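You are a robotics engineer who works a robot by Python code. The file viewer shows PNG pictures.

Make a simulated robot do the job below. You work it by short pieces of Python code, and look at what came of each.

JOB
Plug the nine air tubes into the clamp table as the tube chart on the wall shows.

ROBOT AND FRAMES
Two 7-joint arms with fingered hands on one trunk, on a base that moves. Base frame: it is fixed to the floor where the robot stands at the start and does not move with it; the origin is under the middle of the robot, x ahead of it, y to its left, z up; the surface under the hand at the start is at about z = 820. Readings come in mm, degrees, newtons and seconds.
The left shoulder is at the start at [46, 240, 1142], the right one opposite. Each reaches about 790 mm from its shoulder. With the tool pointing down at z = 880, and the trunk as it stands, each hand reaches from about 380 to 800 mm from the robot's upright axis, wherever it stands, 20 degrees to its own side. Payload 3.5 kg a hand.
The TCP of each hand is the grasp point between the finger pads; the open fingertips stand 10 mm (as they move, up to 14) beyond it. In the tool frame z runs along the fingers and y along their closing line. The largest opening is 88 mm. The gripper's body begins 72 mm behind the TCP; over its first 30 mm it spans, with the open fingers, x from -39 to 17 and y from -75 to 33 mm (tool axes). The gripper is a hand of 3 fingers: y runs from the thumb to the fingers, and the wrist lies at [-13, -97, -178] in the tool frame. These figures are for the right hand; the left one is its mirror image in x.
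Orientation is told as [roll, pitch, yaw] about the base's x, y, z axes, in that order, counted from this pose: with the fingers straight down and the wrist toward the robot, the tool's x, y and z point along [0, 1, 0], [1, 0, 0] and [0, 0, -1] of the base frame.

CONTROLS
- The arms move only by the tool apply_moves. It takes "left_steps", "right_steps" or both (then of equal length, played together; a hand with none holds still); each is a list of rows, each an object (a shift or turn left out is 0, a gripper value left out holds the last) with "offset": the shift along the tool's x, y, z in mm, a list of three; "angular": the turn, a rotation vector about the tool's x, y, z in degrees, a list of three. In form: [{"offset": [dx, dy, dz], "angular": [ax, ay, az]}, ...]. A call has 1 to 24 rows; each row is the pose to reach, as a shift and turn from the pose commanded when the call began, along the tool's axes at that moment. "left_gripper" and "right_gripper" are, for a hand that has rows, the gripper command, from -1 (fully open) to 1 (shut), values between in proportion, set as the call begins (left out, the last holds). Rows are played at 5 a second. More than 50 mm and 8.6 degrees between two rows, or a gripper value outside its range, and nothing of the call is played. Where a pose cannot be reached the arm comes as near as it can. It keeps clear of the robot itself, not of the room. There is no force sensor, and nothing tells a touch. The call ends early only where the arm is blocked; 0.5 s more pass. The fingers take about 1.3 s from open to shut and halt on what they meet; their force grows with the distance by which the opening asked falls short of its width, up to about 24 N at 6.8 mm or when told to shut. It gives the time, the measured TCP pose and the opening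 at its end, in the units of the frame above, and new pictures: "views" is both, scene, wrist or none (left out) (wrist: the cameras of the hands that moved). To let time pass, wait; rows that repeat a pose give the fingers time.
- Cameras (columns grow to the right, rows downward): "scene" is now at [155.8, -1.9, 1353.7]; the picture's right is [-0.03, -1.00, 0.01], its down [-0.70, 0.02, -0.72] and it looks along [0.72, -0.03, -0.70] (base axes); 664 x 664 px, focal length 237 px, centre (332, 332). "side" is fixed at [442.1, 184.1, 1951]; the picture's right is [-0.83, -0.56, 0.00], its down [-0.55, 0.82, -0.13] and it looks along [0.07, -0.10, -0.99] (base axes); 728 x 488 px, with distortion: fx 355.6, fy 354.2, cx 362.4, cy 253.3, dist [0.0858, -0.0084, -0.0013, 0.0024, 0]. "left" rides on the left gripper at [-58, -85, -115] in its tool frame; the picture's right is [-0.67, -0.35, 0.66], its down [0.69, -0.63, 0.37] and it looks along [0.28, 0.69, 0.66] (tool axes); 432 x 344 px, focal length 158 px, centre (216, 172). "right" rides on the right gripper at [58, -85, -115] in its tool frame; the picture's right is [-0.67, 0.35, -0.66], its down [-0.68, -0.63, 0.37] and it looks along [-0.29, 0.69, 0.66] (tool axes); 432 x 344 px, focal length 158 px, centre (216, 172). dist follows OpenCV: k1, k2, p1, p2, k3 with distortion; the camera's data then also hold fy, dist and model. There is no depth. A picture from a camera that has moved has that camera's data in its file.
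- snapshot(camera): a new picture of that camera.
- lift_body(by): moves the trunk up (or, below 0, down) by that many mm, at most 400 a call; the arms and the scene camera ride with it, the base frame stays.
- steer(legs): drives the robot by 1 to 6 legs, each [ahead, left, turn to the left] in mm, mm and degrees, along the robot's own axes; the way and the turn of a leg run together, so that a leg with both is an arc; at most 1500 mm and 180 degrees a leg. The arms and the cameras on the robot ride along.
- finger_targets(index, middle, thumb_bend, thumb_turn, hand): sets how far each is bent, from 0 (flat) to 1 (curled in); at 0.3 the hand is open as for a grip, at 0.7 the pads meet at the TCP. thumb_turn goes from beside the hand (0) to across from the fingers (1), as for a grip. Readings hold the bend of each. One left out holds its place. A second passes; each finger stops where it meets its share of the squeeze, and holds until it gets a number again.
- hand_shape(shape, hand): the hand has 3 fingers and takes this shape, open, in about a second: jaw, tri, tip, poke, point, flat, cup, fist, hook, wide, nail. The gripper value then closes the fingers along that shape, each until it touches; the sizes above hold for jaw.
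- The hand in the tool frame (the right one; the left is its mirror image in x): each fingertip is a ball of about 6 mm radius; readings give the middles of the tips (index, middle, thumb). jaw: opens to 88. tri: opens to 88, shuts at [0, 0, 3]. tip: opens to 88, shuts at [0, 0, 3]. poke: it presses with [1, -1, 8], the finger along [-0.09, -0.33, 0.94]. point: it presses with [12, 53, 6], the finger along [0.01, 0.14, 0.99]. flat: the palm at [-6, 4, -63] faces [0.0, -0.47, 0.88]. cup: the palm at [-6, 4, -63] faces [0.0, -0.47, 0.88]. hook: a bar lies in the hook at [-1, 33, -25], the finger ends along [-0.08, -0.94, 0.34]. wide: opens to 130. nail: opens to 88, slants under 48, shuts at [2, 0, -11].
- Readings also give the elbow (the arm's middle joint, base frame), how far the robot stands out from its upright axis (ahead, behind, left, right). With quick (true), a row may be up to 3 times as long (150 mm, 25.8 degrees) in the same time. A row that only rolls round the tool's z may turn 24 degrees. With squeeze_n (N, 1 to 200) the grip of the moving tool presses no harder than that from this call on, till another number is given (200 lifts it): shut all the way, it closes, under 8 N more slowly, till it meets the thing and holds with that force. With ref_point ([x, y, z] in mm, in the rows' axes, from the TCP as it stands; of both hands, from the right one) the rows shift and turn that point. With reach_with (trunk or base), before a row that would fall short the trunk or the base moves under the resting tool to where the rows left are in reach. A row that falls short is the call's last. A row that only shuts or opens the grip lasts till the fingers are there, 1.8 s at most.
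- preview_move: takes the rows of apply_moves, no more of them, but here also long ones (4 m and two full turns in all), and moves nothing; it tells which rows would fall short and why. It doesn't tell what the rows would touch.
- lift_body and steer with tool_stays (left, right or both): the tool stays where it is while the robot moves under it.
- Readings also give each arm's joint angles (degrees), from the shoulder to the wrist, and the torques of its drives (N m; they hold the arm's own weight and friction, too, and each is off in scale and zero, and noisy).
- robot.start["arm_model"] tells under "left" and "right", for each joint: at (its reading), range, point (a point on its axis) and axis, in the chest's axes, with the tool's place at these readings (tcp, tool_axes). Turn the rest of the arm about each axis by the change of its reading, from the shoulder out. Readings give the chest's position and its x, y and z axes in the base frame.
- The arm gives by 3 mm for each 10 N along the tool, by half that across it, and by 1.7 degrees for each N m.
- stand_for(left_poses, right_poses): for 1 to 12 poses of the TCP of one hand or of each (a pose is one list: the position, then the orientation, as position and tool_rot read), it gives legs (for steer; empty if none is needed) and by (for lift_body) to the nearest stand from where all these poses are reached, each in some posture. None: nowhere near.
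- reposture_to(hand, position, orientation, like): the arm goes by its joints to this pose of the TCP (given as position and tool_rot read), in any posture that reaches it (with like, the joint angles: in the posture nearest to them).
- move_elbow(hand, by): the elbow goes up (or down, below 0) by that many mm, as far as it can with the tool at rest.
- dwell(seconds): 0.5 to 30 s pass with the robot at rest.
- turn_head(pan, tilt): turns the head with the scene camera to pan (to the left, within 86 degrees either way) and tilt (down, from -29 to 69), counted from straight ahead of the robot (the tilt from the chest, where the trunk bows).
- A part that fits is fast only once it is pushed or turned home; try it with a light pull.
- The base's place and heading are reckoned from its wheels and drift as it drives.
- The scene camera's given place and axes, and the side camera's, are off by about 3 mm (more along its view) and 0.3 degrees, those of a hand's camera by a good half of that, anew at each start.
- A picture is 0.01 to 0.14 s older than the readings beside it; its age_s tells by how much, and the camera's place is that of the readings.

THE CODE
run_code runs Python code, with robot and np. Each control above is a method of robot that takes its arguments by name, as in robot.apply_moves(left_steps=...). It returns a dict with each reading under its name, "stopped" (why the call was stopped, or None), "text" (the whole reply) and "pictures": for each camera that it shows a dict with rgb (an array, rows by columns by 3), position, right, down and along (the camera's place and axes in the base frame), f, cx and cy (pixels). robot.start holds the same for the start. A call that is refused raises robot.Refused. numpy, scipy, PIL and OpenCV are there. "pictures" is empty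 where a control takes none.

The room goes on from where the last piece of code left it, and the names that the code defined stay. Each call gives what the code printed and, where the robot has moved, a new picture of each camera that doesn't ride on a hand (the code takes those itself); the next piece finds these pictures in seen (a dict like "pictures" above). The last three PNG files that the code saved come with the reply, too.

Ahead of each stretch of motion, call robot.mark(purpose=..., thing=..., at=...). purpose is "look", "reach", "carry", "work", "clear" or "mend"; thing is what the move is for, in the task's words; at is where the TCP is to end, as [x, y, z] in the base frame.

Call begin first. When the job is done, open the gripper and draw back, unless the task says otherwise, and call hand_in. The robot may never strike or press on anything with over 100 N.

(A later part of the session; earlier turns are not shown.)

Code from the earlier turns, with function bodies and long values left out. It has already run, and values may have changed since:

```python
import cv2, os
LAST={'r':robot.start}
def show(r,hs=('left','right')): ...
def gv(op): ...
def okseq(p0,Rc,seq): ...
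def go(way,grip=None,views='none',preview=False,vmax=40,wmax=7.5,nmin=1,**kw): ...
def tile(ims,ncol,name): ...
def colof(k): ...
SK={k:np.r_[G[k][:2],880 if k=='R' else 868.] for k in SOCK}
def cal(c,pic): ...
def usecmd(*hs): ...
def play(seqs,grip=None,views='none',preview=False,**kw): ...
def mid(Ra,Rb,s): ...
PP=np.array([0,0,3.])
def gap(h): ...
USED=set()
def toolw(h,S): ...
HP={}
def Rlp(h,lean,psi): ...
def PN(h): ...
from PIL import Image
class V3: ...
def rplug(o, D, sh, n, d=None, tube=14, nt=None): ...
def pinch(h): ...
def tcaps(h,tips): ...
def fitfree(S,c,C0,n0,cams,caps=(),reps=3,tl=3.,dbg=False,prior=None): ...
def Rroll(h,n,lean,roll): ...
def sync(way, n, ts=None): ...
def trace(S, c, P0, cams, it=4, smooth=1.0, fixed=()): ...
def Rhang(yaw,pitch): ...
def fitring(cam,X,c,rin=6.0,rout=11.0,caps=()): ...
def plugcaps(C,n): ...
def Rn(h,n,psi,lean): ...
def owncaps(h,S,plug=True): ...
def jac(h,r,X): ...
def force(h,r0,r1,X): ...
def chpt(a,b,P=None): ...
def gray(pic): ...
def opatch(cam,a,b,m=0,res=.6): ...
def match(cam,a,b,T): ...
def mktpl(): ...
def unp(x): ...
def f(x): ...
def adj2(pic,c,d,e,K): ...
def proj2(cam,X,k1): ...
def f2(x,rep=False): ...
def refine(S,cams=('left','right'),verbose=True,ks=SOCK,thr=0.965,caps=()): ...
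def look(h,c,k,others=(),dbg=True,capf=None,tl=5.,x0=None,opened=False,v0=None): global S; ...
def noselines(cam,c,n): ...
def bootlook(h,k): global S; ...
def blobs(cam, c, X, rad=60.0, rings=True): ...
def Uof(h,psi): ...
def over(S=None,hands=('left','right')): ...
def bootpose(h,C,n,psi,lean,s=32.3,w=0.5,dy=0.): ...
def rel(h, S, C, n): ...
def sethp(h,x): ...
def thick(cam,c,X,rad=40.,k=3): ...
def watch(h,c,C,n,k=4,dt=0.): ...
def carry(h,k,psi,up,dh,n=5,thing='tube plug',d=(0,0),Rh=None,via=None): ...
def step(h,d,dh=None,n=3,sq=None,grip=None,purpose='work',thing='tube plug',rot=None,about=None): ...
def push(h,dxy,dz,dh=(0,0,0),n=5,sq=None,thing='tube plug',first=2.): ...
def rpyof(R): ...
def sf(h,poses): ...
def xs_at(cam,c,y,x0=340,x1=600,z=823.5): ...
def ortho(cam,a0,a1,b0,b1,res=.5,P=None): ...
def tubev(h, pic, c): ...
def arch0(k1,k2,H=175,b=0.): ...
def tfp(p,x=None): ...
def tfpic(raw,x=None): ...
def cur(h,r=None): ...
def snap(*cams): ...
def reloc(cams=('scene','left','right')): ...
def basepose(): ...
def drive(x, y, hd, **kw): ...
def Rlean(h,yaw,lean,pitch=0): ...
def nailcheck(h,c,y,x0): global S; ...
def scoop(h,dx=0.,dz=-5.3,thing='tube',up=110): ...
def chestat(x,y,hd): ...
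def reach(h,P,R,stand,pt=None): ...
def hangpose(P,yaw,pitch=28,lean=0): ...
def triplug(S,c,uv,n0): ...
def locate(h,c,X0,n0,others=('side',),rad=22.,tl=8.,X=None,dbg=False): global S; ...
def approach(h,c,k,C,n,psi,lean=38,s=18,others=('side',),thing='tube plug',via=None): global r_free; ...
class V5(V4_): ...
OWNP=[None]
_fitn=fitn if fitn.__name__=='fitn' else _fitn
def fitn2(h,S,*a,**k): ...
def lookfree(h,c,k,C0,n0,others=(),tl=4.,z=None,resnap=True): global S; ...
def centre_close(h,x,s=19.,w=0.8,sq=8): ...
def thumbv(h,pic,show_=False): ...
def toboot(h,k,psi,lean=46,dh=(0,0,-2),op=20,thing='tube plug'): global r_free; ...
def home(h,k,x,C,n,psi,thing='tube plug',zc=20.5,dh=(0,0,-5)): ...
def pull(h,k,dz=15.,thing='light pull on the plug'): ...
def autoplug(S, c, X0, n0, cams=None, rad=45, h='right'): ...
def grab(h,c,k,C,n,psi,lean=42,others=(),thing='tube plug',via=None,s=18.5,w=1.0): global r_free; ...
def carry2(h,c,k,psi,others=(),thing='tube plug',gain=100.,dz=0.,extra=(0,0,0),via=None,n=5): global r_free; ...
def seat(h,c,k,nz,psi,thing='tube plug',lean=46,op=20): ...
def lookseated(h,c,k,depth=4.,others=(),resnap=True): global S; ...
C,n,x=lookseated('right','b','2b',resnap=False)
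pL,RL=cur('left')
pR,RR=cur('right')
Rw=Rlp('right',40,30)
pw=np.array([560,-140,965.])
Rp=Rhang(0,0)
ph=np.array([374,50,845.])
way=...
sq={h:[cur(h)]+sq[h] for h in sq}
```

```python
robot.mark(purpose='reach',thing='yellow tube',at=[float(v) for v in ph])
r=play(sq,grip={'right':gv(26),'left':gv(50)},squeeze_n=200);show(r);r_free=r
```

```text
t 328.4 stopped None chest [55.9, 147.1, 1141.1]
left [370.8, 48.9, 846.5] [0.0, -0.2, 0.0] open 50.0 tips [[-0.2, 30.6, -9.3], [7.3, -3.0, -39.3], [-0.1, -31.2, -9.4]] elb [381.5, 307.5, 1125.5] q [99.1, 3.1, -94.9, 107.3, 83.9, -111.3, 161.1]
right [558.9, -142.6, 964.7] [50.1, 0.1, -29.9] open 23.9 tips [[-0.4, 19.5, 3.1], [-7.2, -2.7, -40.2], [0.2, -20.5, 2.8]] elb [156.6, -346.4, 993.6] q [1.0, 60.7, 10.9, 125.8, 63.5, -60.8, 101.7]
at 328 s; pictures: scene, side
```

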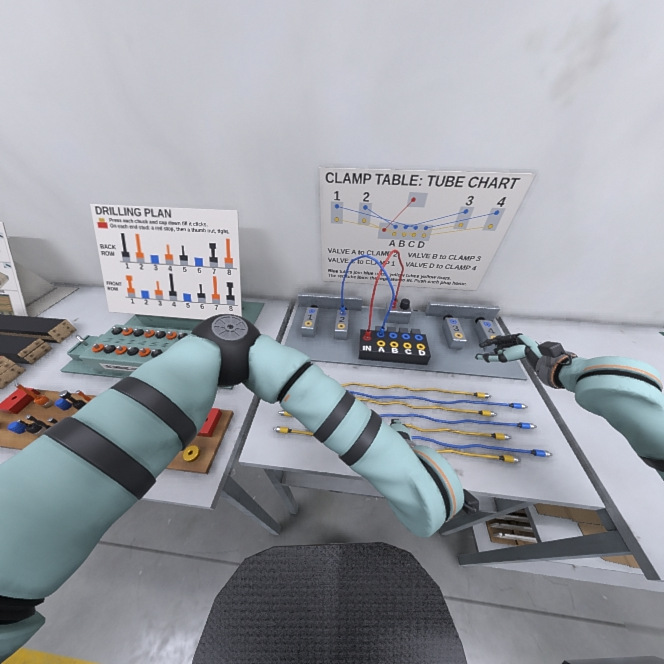

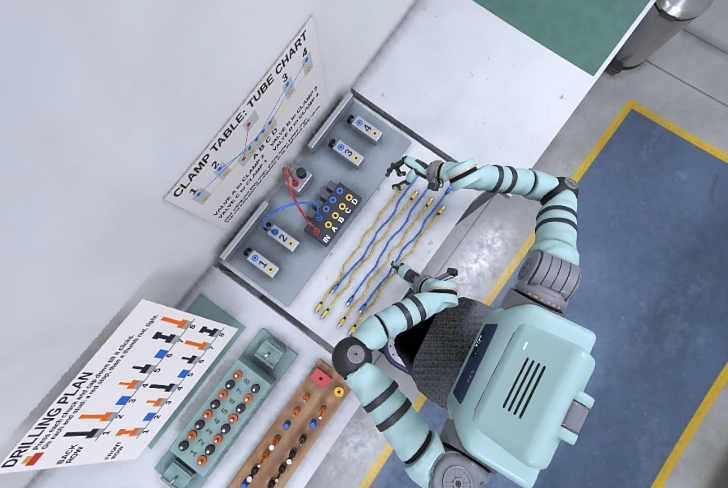

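```python
S=over();refine(S,['left','right','scene'],verbose=False)
def depthcheck(k,cams):
    C,n,ims=fitfree(S,colof(k),SK[k]+[0,0,17.3],[0,0,-1.],cams,tl=3);print(k,'centre-socket',(C-SK[k]).round(1),'tilt',np.degrees(n[:2]).round(1));return [cv2.resize(i,(250,250)) for i in ims]
ims=[]
for k in('IN','Ab','2b'): ims+=depthcheck(k,['left','right'])
tile(ims,6,'a.png')
cam=cal('left',S['left']);p,R=toolw('left',S);T=p+np.array(LAST['r']['left_fingertips'])@R.T;print(T)
for y in (65,50,42,35,20): print(y,xs_at(cam,'y',y,370,430),xs_at(cam,'b',y,370,430))
```

```text
centre [673.06  93.79 886.68] dir [ 0.04  0.04 -1.  ] nose [674.1   94.88 859.12] sd [0.09 0.08 0.07 0.35 0.38] rms 0.042 ['left', 'right']
IN centre-socket [-0.5 -0.5 17.9] tilt [2.2 2.3]
centre [689.49  53.34 886.83] dir [ 0.02  0.05 -1.  ] nose [690.07  54.6  859.27] sd [0.12 0.08 0.07 0.38 0.55] rms 0.043 ['left', 'right']
Ab centre-socket [-0.7 -1.4 18.1] tilt [1.2 2.6]
centre [775.4  168.89 886.95] dir [ 0.01 -0.06 -1.  ] nose [775.55 167.35 859.4 ] sd [0.18 0.15 0.1  0.63 0.67] rms 0.043 ['left', 'right']
2b centre-socket [-0.8  1.1 18.2] tilt [ 0.3 -3.2]
[[400.9  48.9 857. ]
 [367.2  56.4 886.9]
 [339.1  49.1 856.9]]
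65 [397.8] [413.9]
50 [395.3] [416.3]
42 [396.1] [416.7]
35 [397.7] [416.7]
20 [401.4] [416.6]
at 328 s; pictures: b.png, a.png
```

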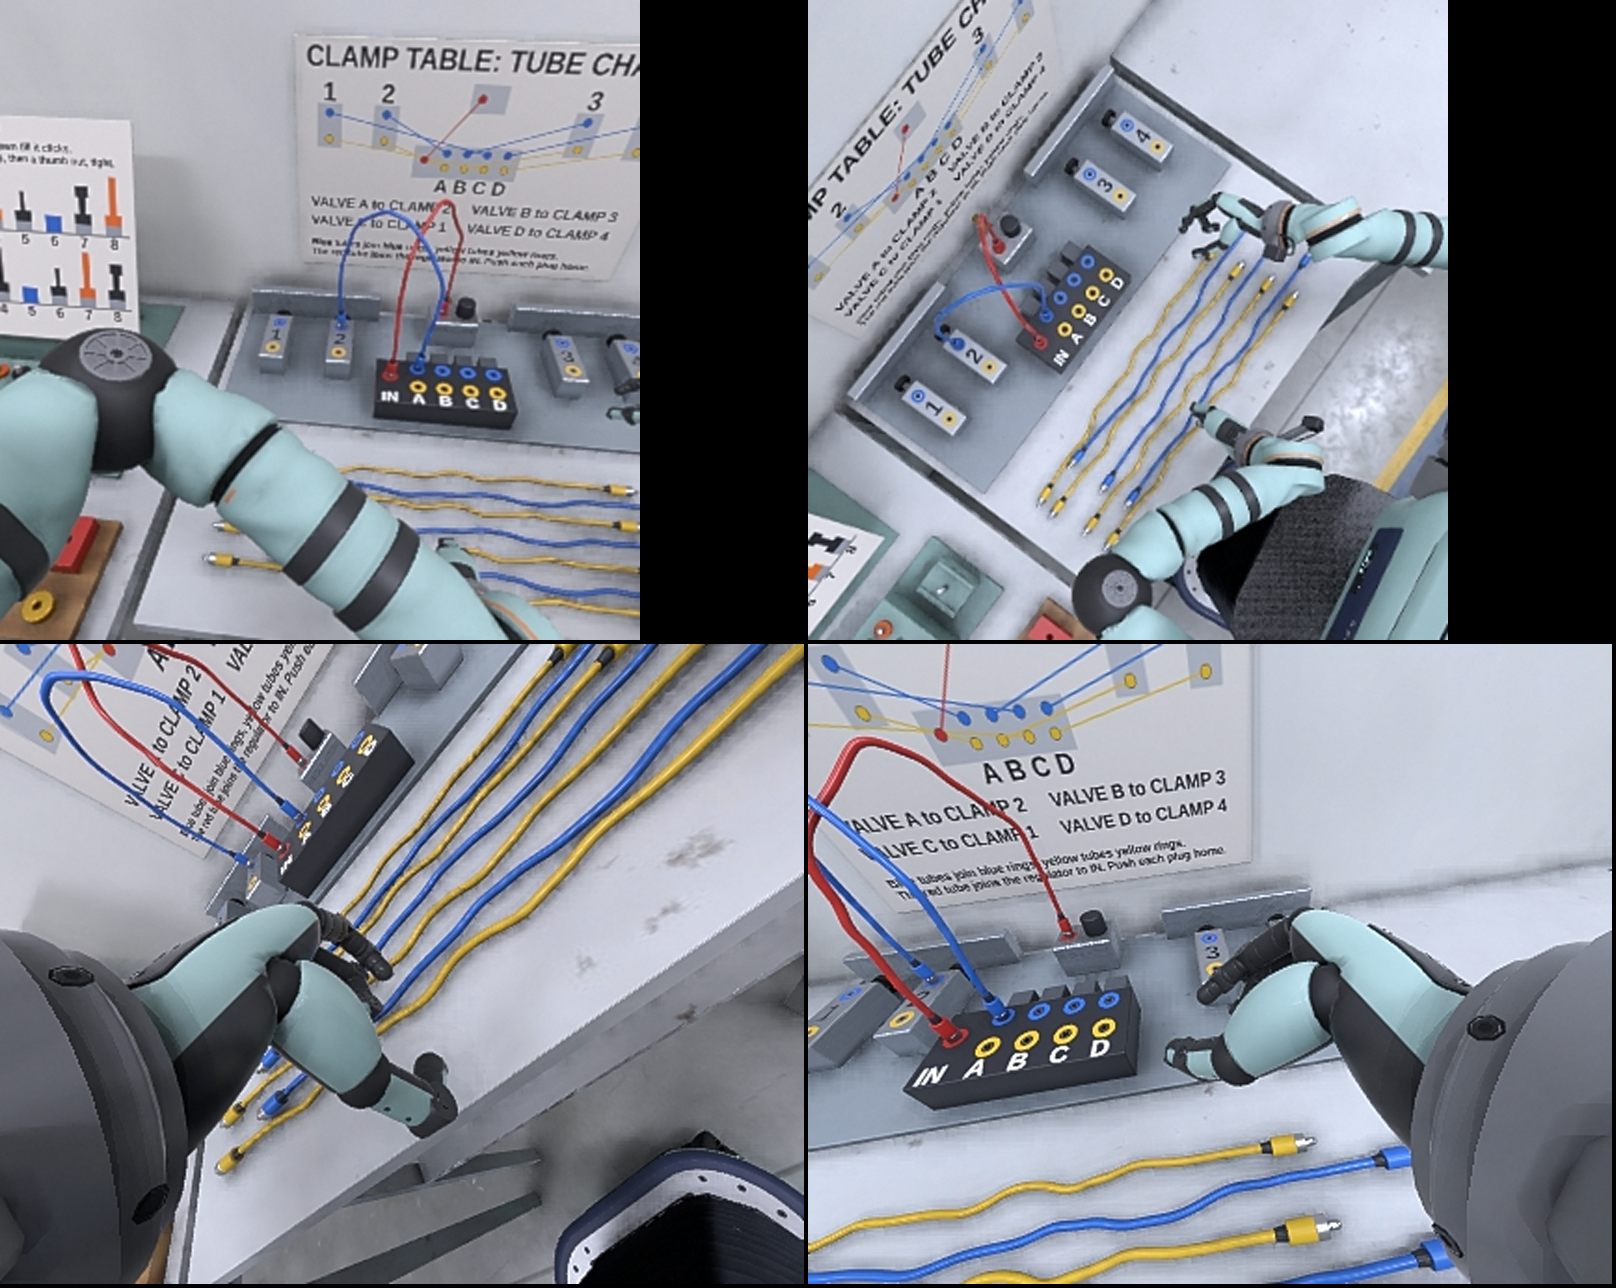

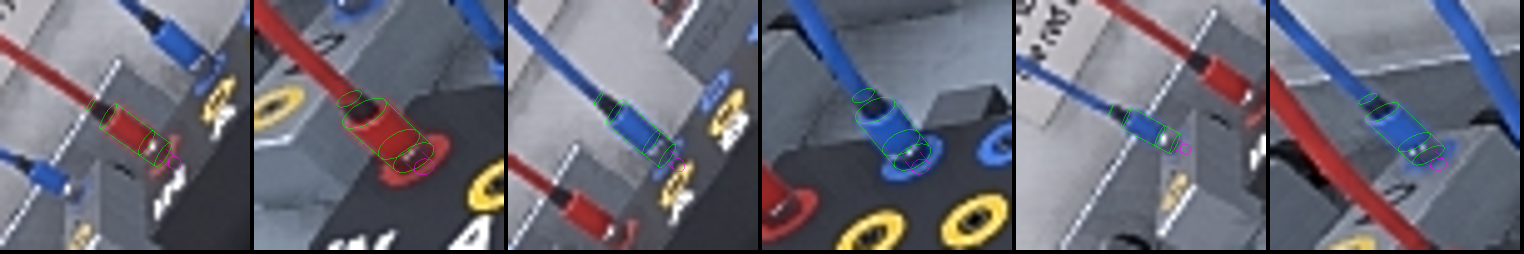

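```python
usecmd('left');p0,Rp=cur('left');d=np.array([405.2,49,826.8])-T[0];print(d)
robot.mark(purpose='reach',thing='yellow tube',at=[float(v) for v in p0+d])
r=play({'left':[(p0+[d[0],d[1],d[2]*t],Rp) for t in(.35,.7,.92,1)]});print(force('left',r_free,r,p0)[0].round(1))
usecmd('left');p0,Rp=cur('left')
r=play({'left':[(p0+[0,0,z],Rp) for z in(-.3,-.8,-1.3)]},grip={'left':gv(16)});print(force('left',r_free,r,p0)[0].round(1),r['left_fingertips'])
```

```text
[  4.3   0.1 -30.2]
[0.  0.9 3.9]
[ 0.7 -0.3 -1. ] [[-3.1, 14.5, -10.9], [7.1, -2.6, -39.5], [-1.9, -14.8, -12.1]]
at 331 s; pictures: scene, side
```

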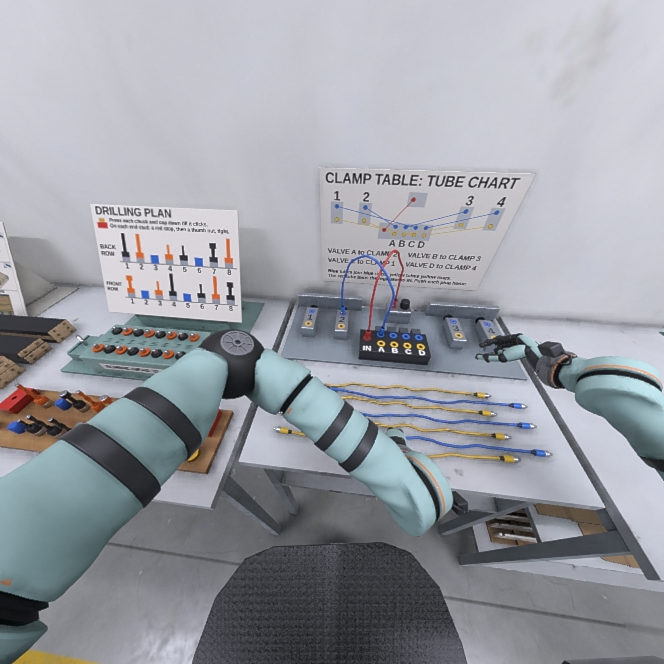

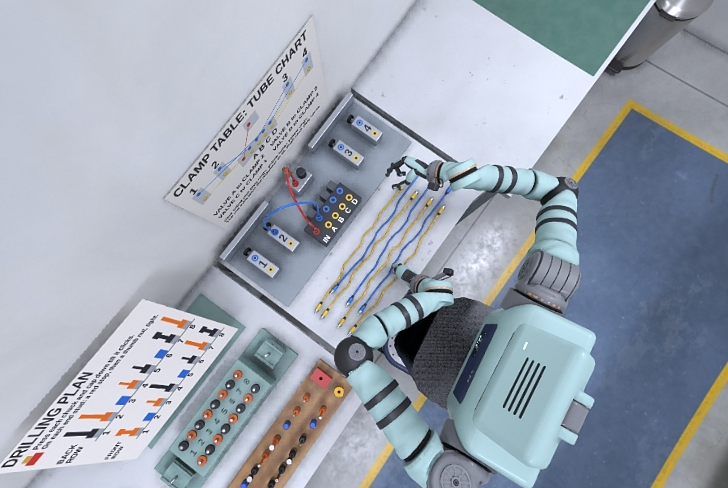

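```python
nailcheck('left','y',49,378)
```

```text
tips [388.2  45.7 827.4] [358.9  46.9 828.5] track [-4.6 -1.2  3. ]
49 b [] y [381.9]
42 b [417.6] y [382.4]
35 b [417.6] y [384.0]
27 b [417.4] y [386.4]
at 331 s; pictures: a.png
```

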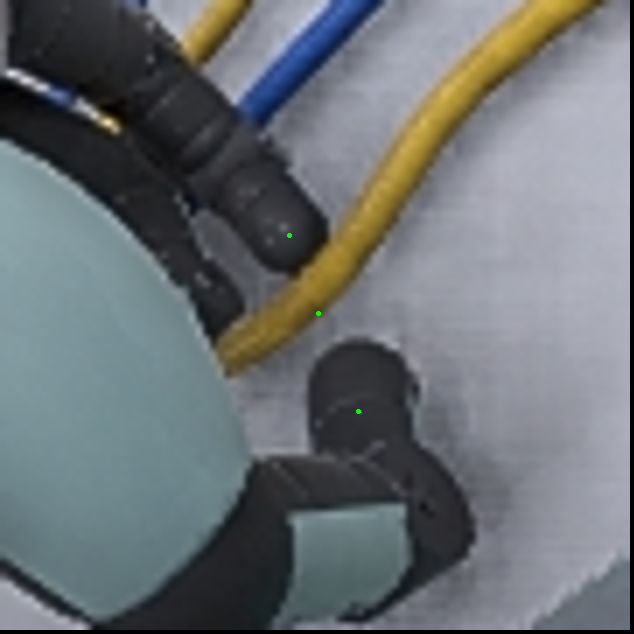

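```python
r=scoop('left',1.5,dz=-2.3,thing='yellow tube',up=38)
usecmd('left');pL,RL=cur('left')
way={'left':[hangpose([388,50,930],0,3),hangpose([405,60,1020],-2,10),hangpose([470,90,1090],-4,22),hangpose([560,150,1100],-4,28)]}
print(go(way,preview=True,vmax=28)['text'][:500])
```

```text
t 332.2 None pos [375.3, 47.8, 815.0] cmd [379.8  50.1 811.2] F [-1.2  0.6  5.7] gap 27.9 [[-1.2, 13.1, -11.5], [7.1, -2.6, -39.5], [-1.9, -14.8, -12.1]]
t 332.9 None pos [378.0, 48.4, 814.9] cmd [379.8  50.1 811.2] F [2.6 0.6 5.2] gap 19.0 [[-3.3, 8.4, -10.4], [7.1, -2.6, -39.5], [-1.6, -10.5, -11.9]]
1.6 [[-2.7, 6.1, -10.3], [7.0, -1.3, -48.3], [-1.3, -7.8, -11.6]] 14.0 [380.1, 312.8, 1127.1]
every row is in reach
left fingertips at the last pose, as now bent (base frame): [[563.0, 147.0, 1104.0], [539.0, 158.0, 1133.0], [550.0, 148.0, 1098.0]]
at 336 s; pictures: scene, side
```

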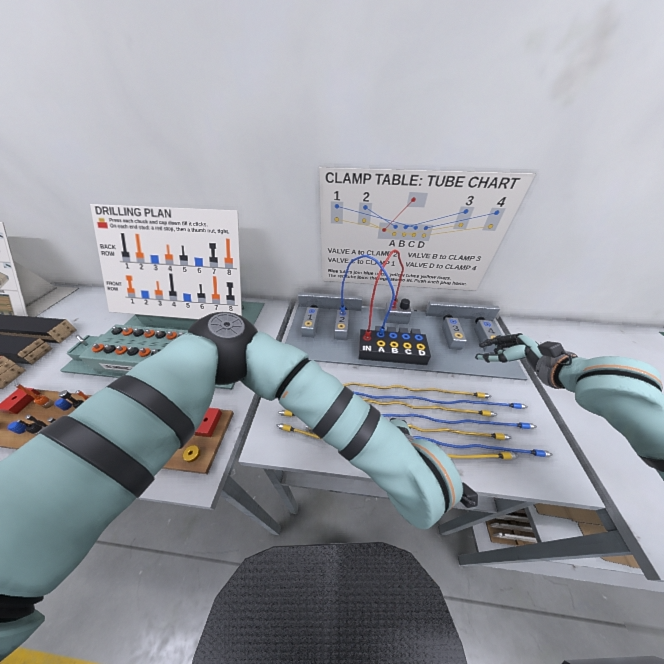

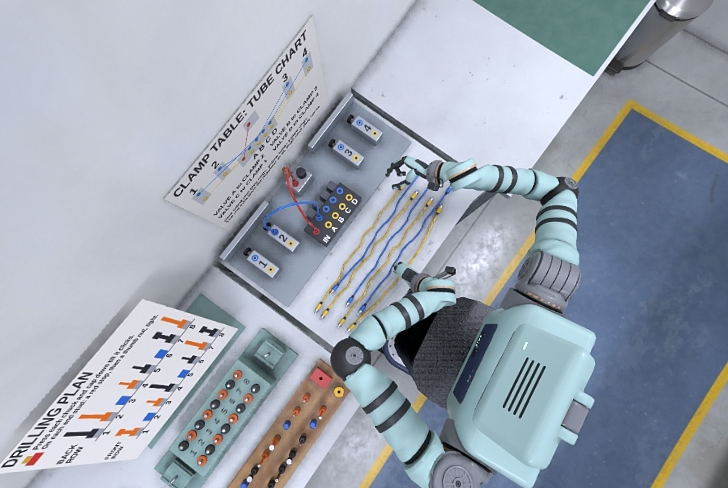

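```python
H1=np.array([642,155,1108.]);C0=H1+[-8,-114,-195];n0=np.array([0,-.24,-.97]);p,R,W=bootpose('right',C0,n0,35,36,s=18,w=45);pR,RR=cur('right')
way={'left':[hangpose([380,50,930],0,3),hangpose([388,55,1020],-2,10),hangpose([440,85,1090],-4,20),hangpose([570,140,1110],-4,28),hangpose(H1,-4,28)],
     'right':[(pR,RR),(pR,RR),(pR*.85+p*.15,mid(RR,R,.15)),(pR*.3+p*.7+[0,-10,5],mid(RR,R,.75)),(p,R)]}
sq=sync(way,22,[0,.18,.36,.55,.8,1]);print(all(okseq(*cur(h),sq[h]) for h in sq));t=play(sq,preview=True)['text'];print(t[:300])
if t.startswith('every'):
    robot.mark(purpose='carry',thing='yellow tube to valve A',at=[float(v) for v in way['left'][-1][0]])
    r=play(sq);show(r);print(gap('left'));r_free=r
```

```text
True
every row is in reach
left fingertips at the last pose, as now bent (base frame): [[645.0, 152.0, 1112.0], [621.0, 163.0, 1142.0], [632.0, 154.0, 1106.0]]
right fingertips at the last pose, as now bent (base frame): [[623.0, -3.0, 923.0], [582.0, -17.0, 947.0], [591.0, 19.0, 918.0]]
t 342.4 stopped None chest [55.3, 148.3, 1143.9]
left [644.7, 154.7, 1101.1] [0.1, -28.0, -4.0] open 1.7 tips [[-2.7, 6.1, -10.3], [7.0, -1.3, -48.3], [-1.3, -7.8, -11.6]] elb [380.1, 453.9, 1202.5] q [102.3, 33.0, -71.9, 94.6, 60.8, -90.2, 107.6]
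right [606.7, 6.1, 923.5] [42.7, -8.0, -34.5] open 23.9 tips [[-0.4, 19.5, 3.1], [-7.2, -2.7, -40.2], [0.2, -20.5, 2.8]] elb [260.2, -231.3, 912.9] q [26.4, 37.1, -19.5, 123.1, 30.7, -89.0, 120.4]
14.0
at 343 s; pictures: scene, side
```

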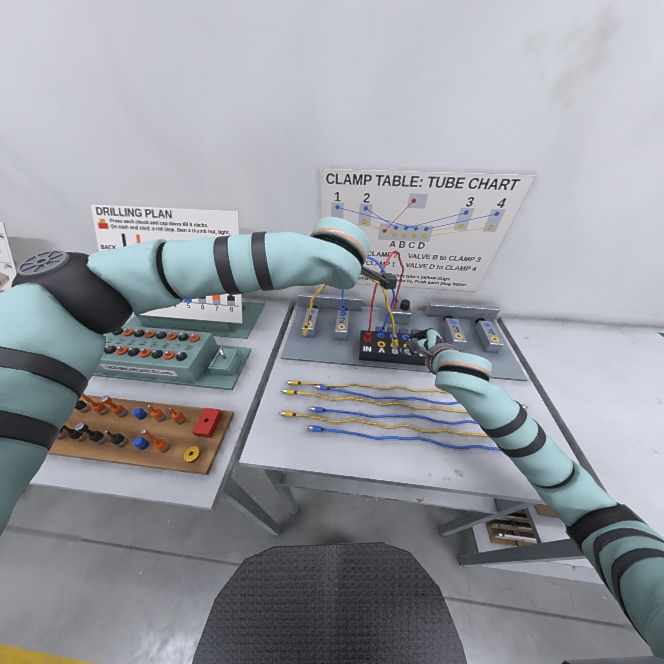

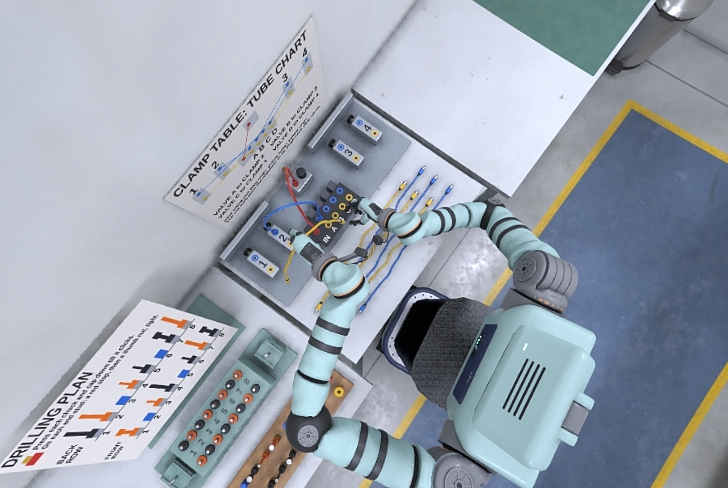

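```python
S=over();refine(S,['left','right','scene'],verbose=False);pL,RL=toolw('left',S);H=pL+RL@PN('left');print('H',H)
CL,nL=autoplug(S,'y',H+[15,115,-190],[0,.25,-1],rad=50)
C,n=autoplug(S,'y',C0,n0);x=rel('right',S,C,n);print(C-H,None if CL is None else CL-H)
```

```text
H [ 638.8  154.4 1109.9]
tri [650.6 265.9 908.3] [0.3 0.3 0.5] ['scene', 'side', 'left']
centre [651.13 264.49 914.48] dir [-0.    0.24 -0.97] nose [651.12 271.1  887.68] sd [0.07 0.07 0.12 0.12 0.14] rms 0.052 ['scene', 'side', 'left']
tri [634.5  30.3 911.2] [1.2 0.9 1.7] ['scene', 'side', 'right']
centre [629.24  32.63 919.16] dir [-0.04 -0.22 -0.97] nose [628.25  26.52 892.27] sd [0.15 0.03 0.15 0.09 0.24] rms 0.051 ['scene', 'side', 'right']
w,y,s,lean,yaw [32.5  2.8 13.6 35.5 -2.5]
[  -9.6 -121.8 -190.7] [  12.3  110.1 -195.4]
at 344 s; pictures: b.png, a.png
```

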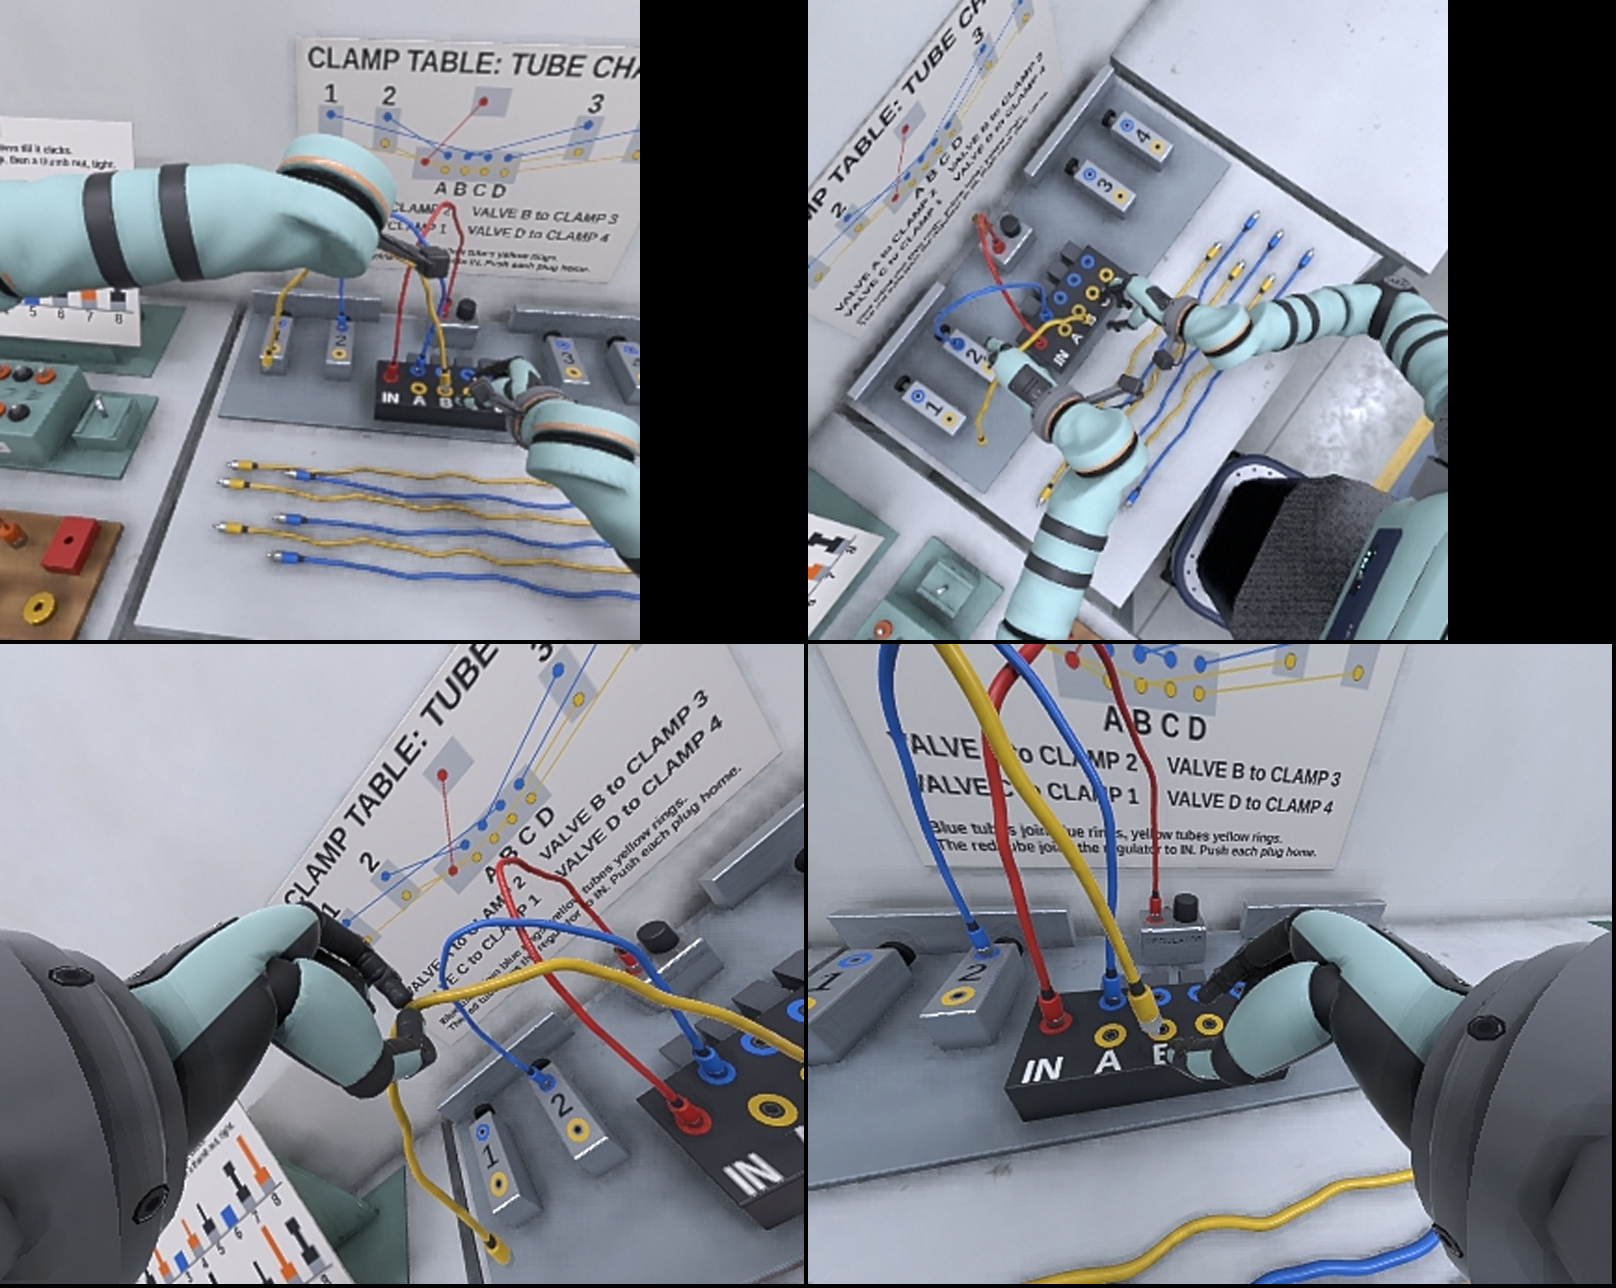

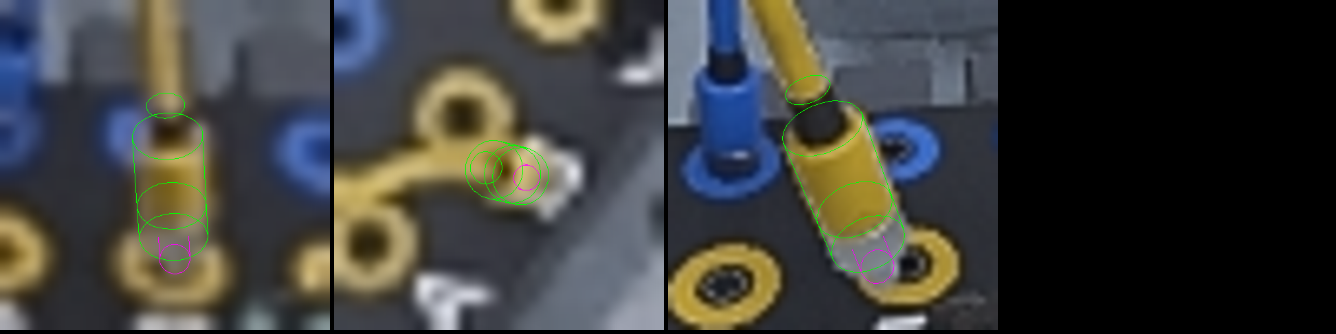

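```python
dL=CL-H;C,n,x=grab('right','y','Ay',C,n,35,lean=40,thing='yellow tube plug')
```

```text
elbow [295.3, -198.7, 913.5]
centre [629.37  32.59 919.16] dir [-0.23 -0.22 -0.95] nose [623.15  26.41 892.99] sd [0.17 0.04 0.05 0.11 0.71] rms 0.058 ['right']
nose-socket [-31.08 -29.53  24.24] top [-22.83 -21.34  58.95] pinch [-25.92 -23.43  51.55] track [-0.41  0.42 -0.24]
w,y,s,lean,yaw [ 1.   0.8 18.1 33.2 -8.8]
closed 347.3 6.3 20.7 [[1.6, 9.0, 3.8], [-6.8, -3.2, -47.0], [-0.3, -11.5, 2.0]]
right rings ['1b', '2y', 'Ay'] chart 22 e [-0.71  0.23  0.87  0.04 -0.01 -0.05] rms 0.02
track [-0.1   0.03 -0.37] rot err [-0.07 -0.19 -0.07] thumb v 211.09
right w,y,s,lean,yaw [ 2.98 -0.62 17.98 36.83 -2.37] sd [0.05 0.05 0.15 0.39 0.51] rms 0.068 [] | nose [627.81  27.59 892.48] tilt [ -5.66 -13.86]
nose - socket [-26.42 -28.36  23.73] top [-22.8  -19.5   59.06]
at 347 s; pictures: scene, side, a.png
```

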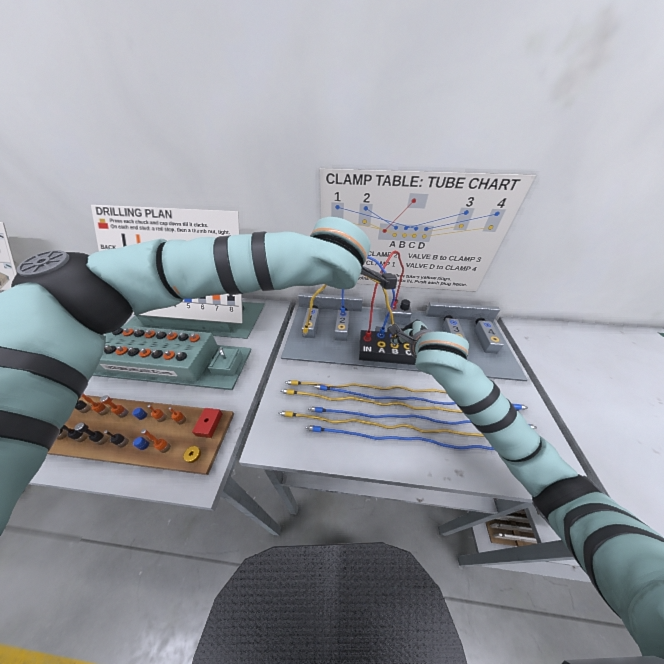

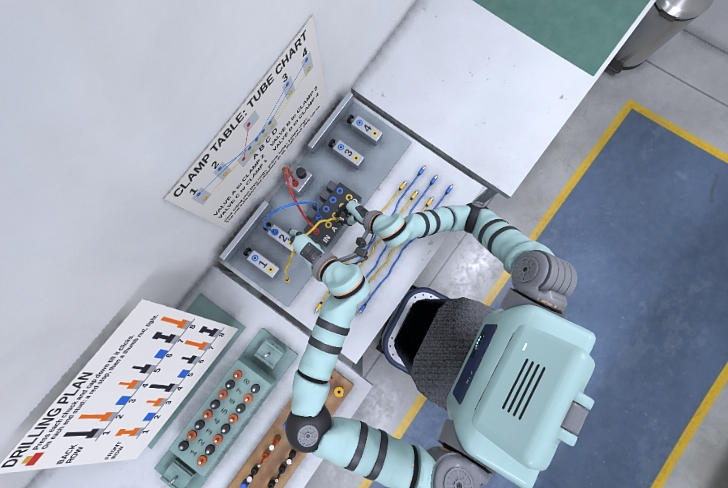

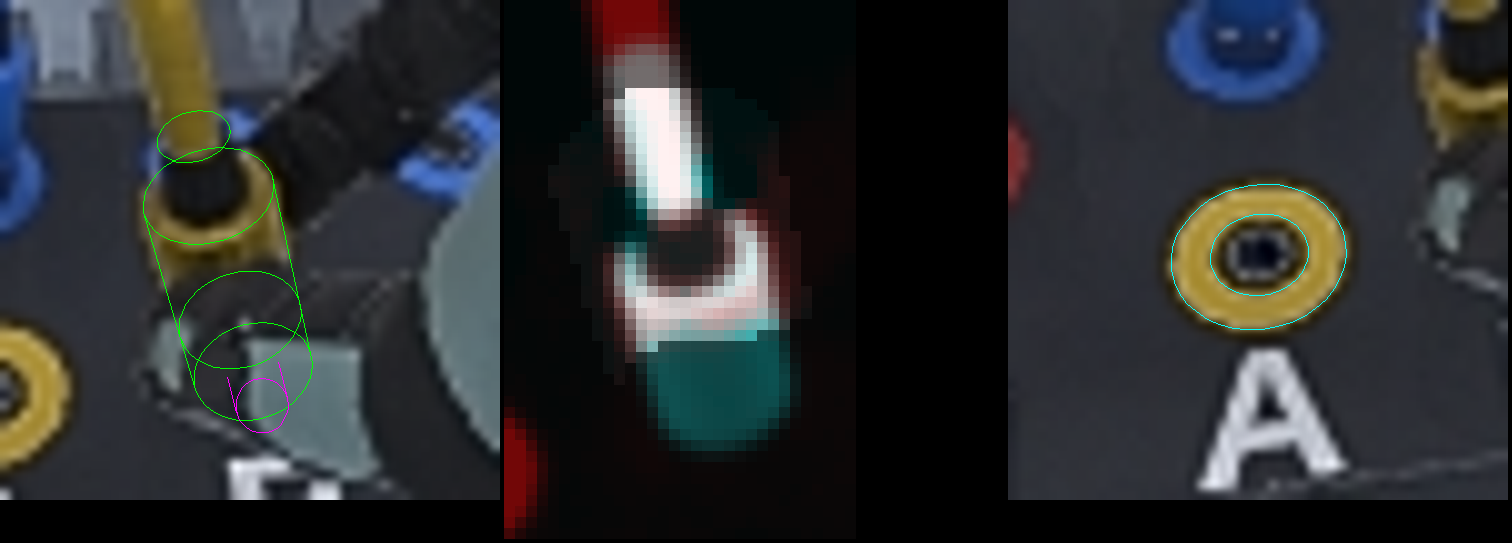

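```python
def fitn2(h,S,*a,**k): OWNP[0]=toolw(h,S);k.setdefault('yawsd',1.0);return _fitn(h,S,*a,**k)
fitn=fitn2
nz=look('right','y','Ay',x0=HP['right']['x'],tl=8.)
nz=carry2('right','y','Ay',35,thing='yellow tube plug to valve A')
```

```text
right rings ['1b', '2y', 'Ay'] chart 22 e [-0.71  0.25  0.87  0.04 -0.01 -0.06] rms 0.02
track [-0.1   0.04 -0.38] rot err [-0.07 -0.19 -0.07] thumb v 211.09
right w,y,s,lean,yaw [ 3.   -0.62 17.71 37.61 -1.37] sd [0.06 0.05 0.12 0.29 0.36] rms 0.068 [] | nose [628.47  27.7  892.71] tilt [ -4.4  -13.84]
nose - socket [-25.76 -28.25  23.96] top [-22.95 -19.41  59.37]
plug shift [ 23.6  21.6 -20.1] hanger [ 16.   -2.6 -20.1]
t 348.8 stopped None chest [55.5, 148.3, 1143.8]
left [660.1, 152.0, 1079.6] [0.1, -28.0, -4.0] open 1.7 tips [[-2.7, 6.1, -10.3], [7.0, -1.3, -48.3], [-1.3, -7.8, -11.6]] elb [387.7, 442.0, 1187.4] q [100.5, 30.9, -73.0, 90.7, 57.0, -86.5, 106.0]
right [650.9, 52.0, 901.1] [52.1, -1.5, -33.9] open 6.3 tips [[1.6, 9.0, 3.8], [-7.5, -1.0, -48.9], [-0.3, -11.5, 2.0]] elb [285.2, -200.3, 908.9] q [30.9, 31.9, -22.1, 109.4, 26.1, -72.4, 120.7]
gap 20.7
right rings ['1b', '1y', '2y', '3b', '3y', '4b', '4y'] chart 19 e [-0.45 -0.04 -0.45  0.02 -0.07 -0.  ] rms 0.04
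track [-0.65  0.18  0.31] rot err [-0.32  0.01 -0.12] thumb v 211.07
right w,y,s,lean,yaw [ 3.39 -0.65 17.33 40.58  0.37] sd [0.06 0.05 0.14 0.3  0.42] rms 0.068 [] | nose [655.33  56.99 872.82] tilt [3.1  1.16]
nose - socket [1.1  1.05 4.07] top [-0.88  0.3  40.61]
at 349 s; pictures: scene, side, a.png
```

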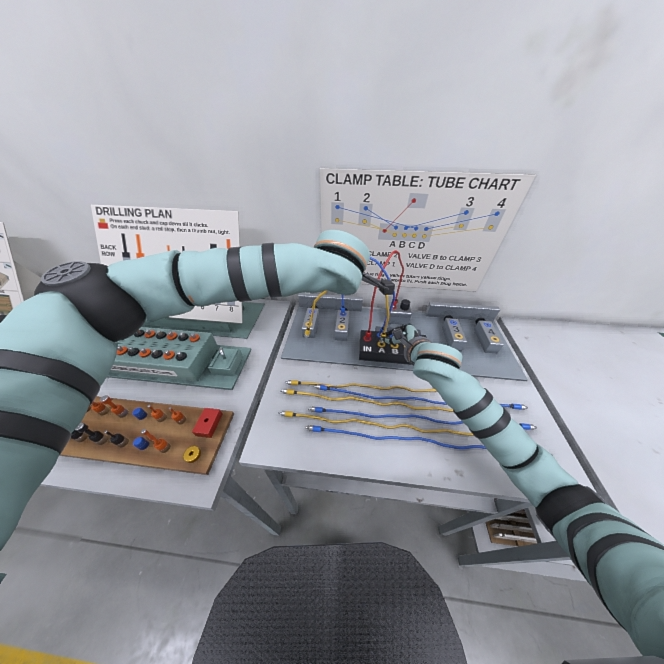

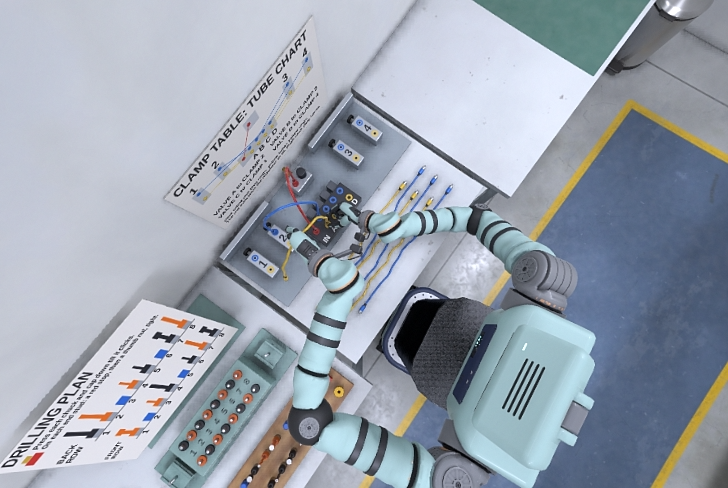

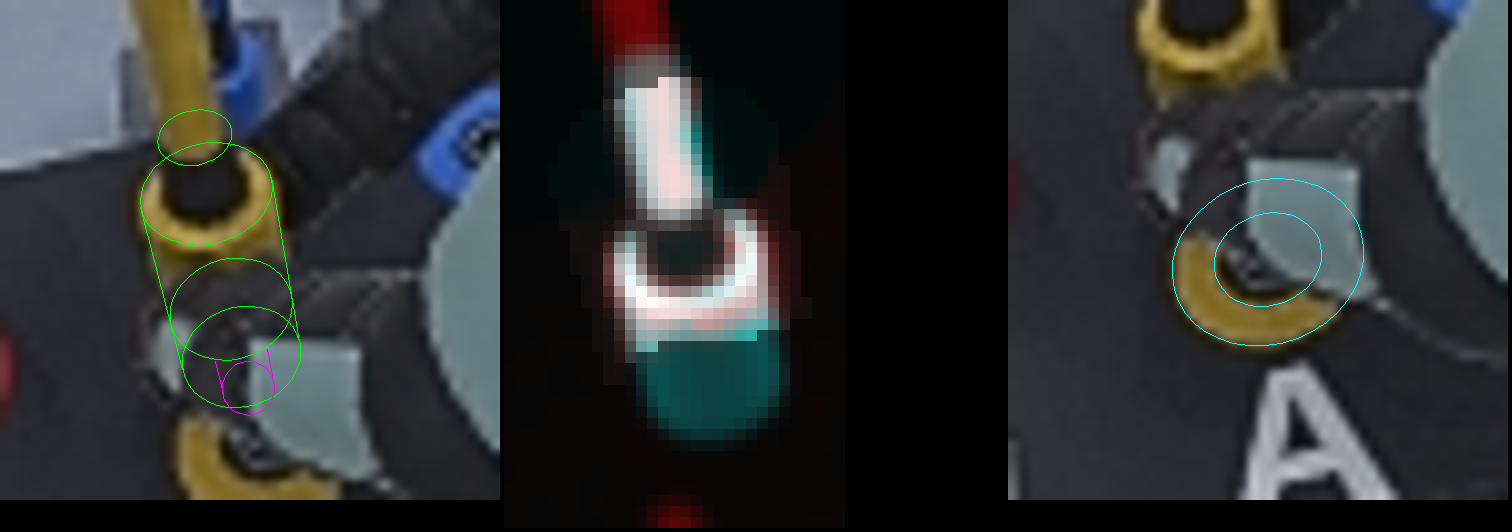

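```python
def seat(h,c,k,nz,psi,thing='tube plug',lean=46,op=20,extra=6.0):
    d=[-nz[0]*.8,-nz[1]*.8,-(nz[2]+extra)]
    step(h,d,[0,0,d[2]+2],thing=thing)
    nz=look(h,c,k,x0=HP[h]['x'],tl=8.)
    if nz[2]>-2.0 or np.hypot(nz[0],nz[1])>2.2: print('NOT SEATED');return False
    toboot(h,k,psi,lean=lean,op=op,thing=thing,dh=(0,0,-1));return True
ok=seat('right','y','Ay',nz,35,thing='yellow tube plug into valve A')
```

```text
t 350.6 None pos [649.8, 48.2, 891.9] cmd [650.9  50.3 891.7] F [ 2.  -0.3  4.1] gap 18.7 [[1.6, 9.0, 3.8], [-7.5, -1.0, -48.9], [3.3, -9.6, 3.1]]
right rings ['1b', '1y', '2y', '3b', '3y', '4b', '4y'] chart 18 e [-0.66 -0.12  0.83  0.06  0.06 -0.03] rms 0.03
track [-0.41 -1.12  1.4 ] rot err [-0.34 -0.08 -0.14] thumb v 209.15
right w,y,s,lean,yaw [ 5.11  1.49 17.39 36.02 -4.42] sd [0.07 0.05 0.12 0.33 0.41] rms 0.066 [] | nose [654.33  54.54 863.53] tilt [-3.32  0.06]
nose - socket [ 0.1  -1.41 -5.22] top [ 2.22 -1.45 31.32]
at 352 s; pictures: scene, side, a.png
```

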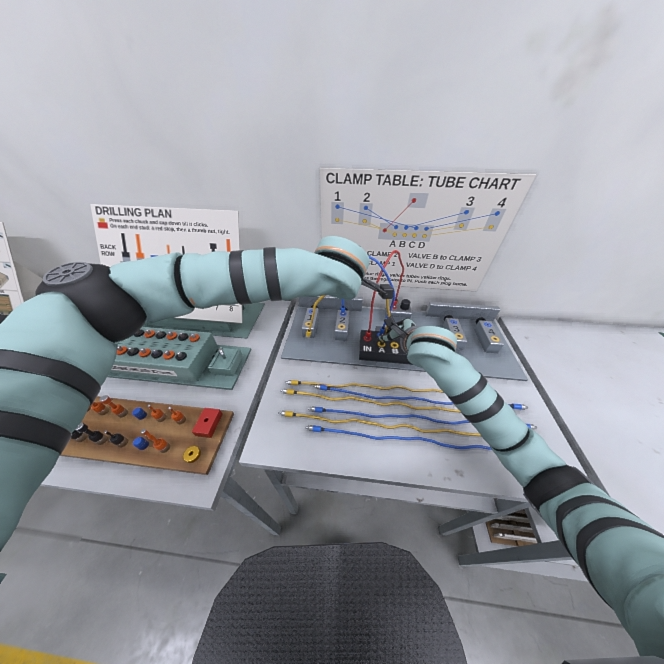

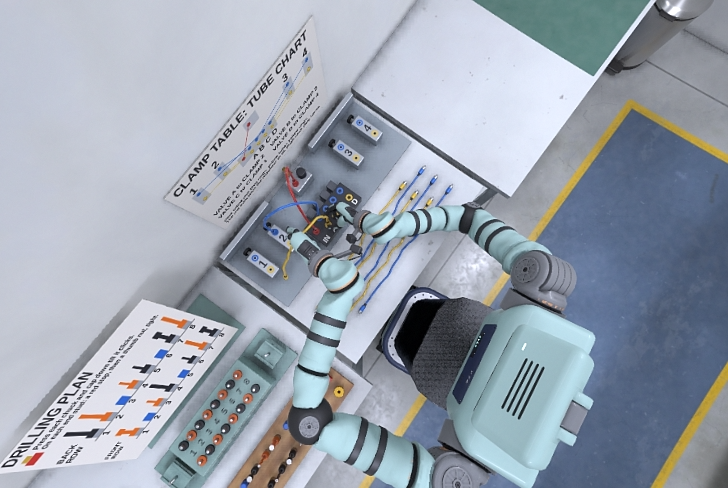

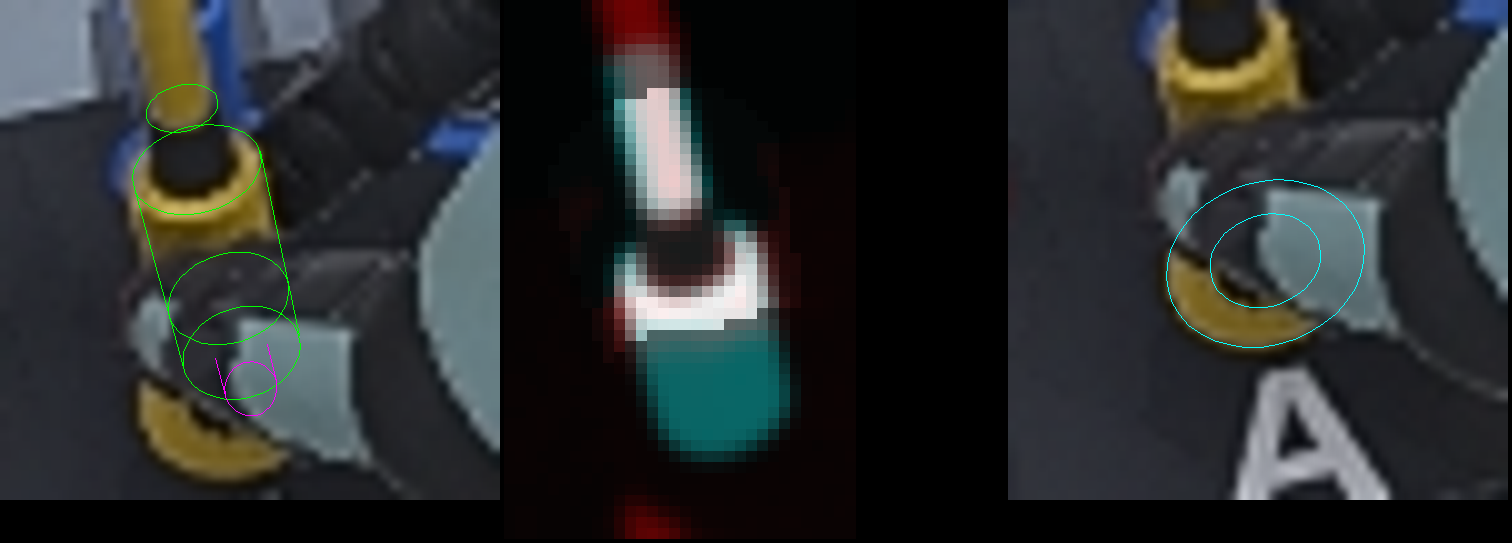

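```python
if ok: C,n,x=lookseated('right','y','Ay')
```

```text
start tilt -3.0
centre [654.16  54.39 892.08] dir [ 0.    0.06 -1.  ] nose [654.22  56.05 864.53] sd [0.09 0.04 0.15 0.11 0.19] rms 0.07 ['right']
nose-socket [-0.   0.1 -4.2] boot [-0.1 -2.4 38.3] pinch [-0.9 -0.8 39. ] track [-0.6 -0.3  0. ]
w,y,s,lean,yaw [-0.9  1.6 32.9 49.  -2.1]
at 352 s; pictures: a.png
```

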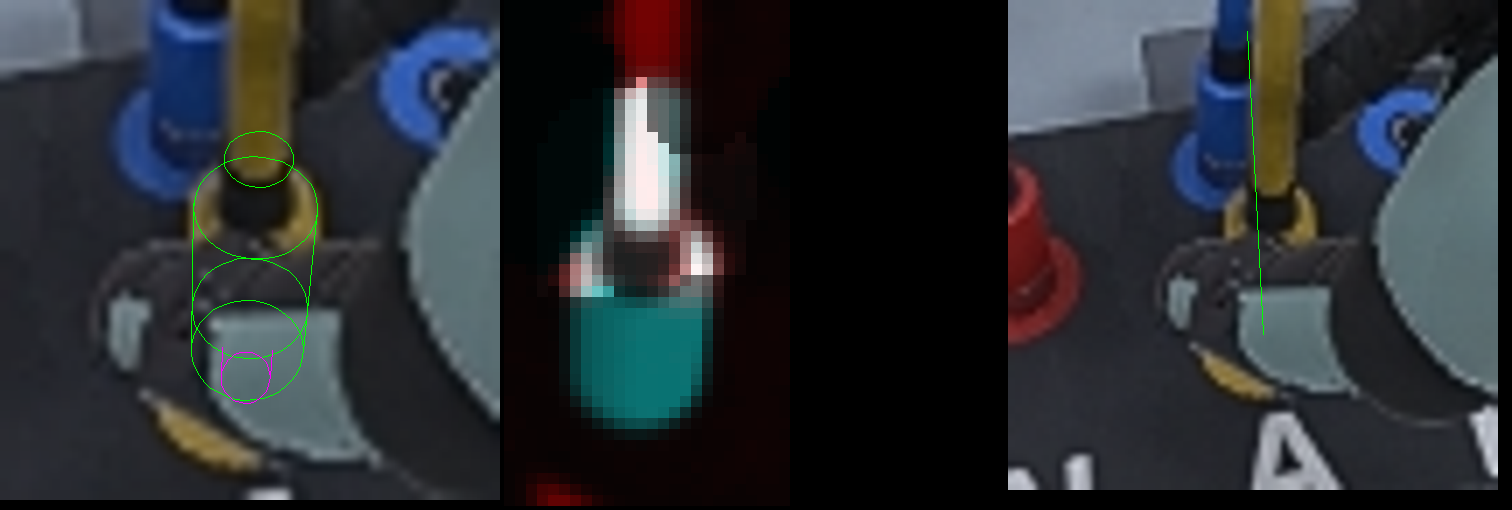

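```python
def finish(h,k,x,C,n,psi,thing='tube plug',dh=None):
    b=C-15*n-SK[k]
    if dh is None: dh=(-b[0]*1.2,-b[1]*1.2,-3)
    r=home(h,k,x,C,n,psi,thing=thing,dh=dh);i1=np.array(Image.open('a.png'))
    F=force(h,r_free,r,SK[k]+[0,0,30])[0];p,R=toolw(h,S);z=(p+R@PP-SK[k])[2]
    if not(13<F[2]<30 and 26.5<z<32 and gap(h)>11): print('CHECK THE PUSH');return False
    pull(h,k,dz=16.5,thing='light pull on the '+thing);i2=np.array(Image.open('a.png'));tile([i1[200:],i2[200:]],2,'a.png');return True
ok=finish('right','Ay',x,C,n,35,thing='yellow tube plug in valve A')
```

```text
closed 353.5 0.0 15.2 [[3.9, 4.9, 4.1], [-7.3, -3.1, -45.3], [0.9, -10.0, 3.1]]
t 356.2 None pos [650.6, 52.9, 898.1] cmd [653.4  54.2 891.4] F [ 1.3 -1.  19.3] gap 14.1 [[1.8, 5.2, 4.4], [-7.3, -2.4, -49.0], [2.1, -8.8, 3.2]]
pinch [-0.8 -1.4 28.1] thumb v 207.8 F [ 0.6 -1.4 19.1] gap 14.1
t 357.3 None pos [652.5, 54.1, 902.4] cmd [653.2  54.  907.9] F [  0.3   0.3 -10.2] gap 14.4 [[1.8, 5.2, 4.4], [-7.3, -2.4, -49.0], [-2.2, -8.6, 3.2]]
pinch [ 0.5 -0.1 33.9] thumb v 209.2 F [  0.4   0.4 -10.1] gap 14.4
at 357 s; pictures: scene, side, a.png
```

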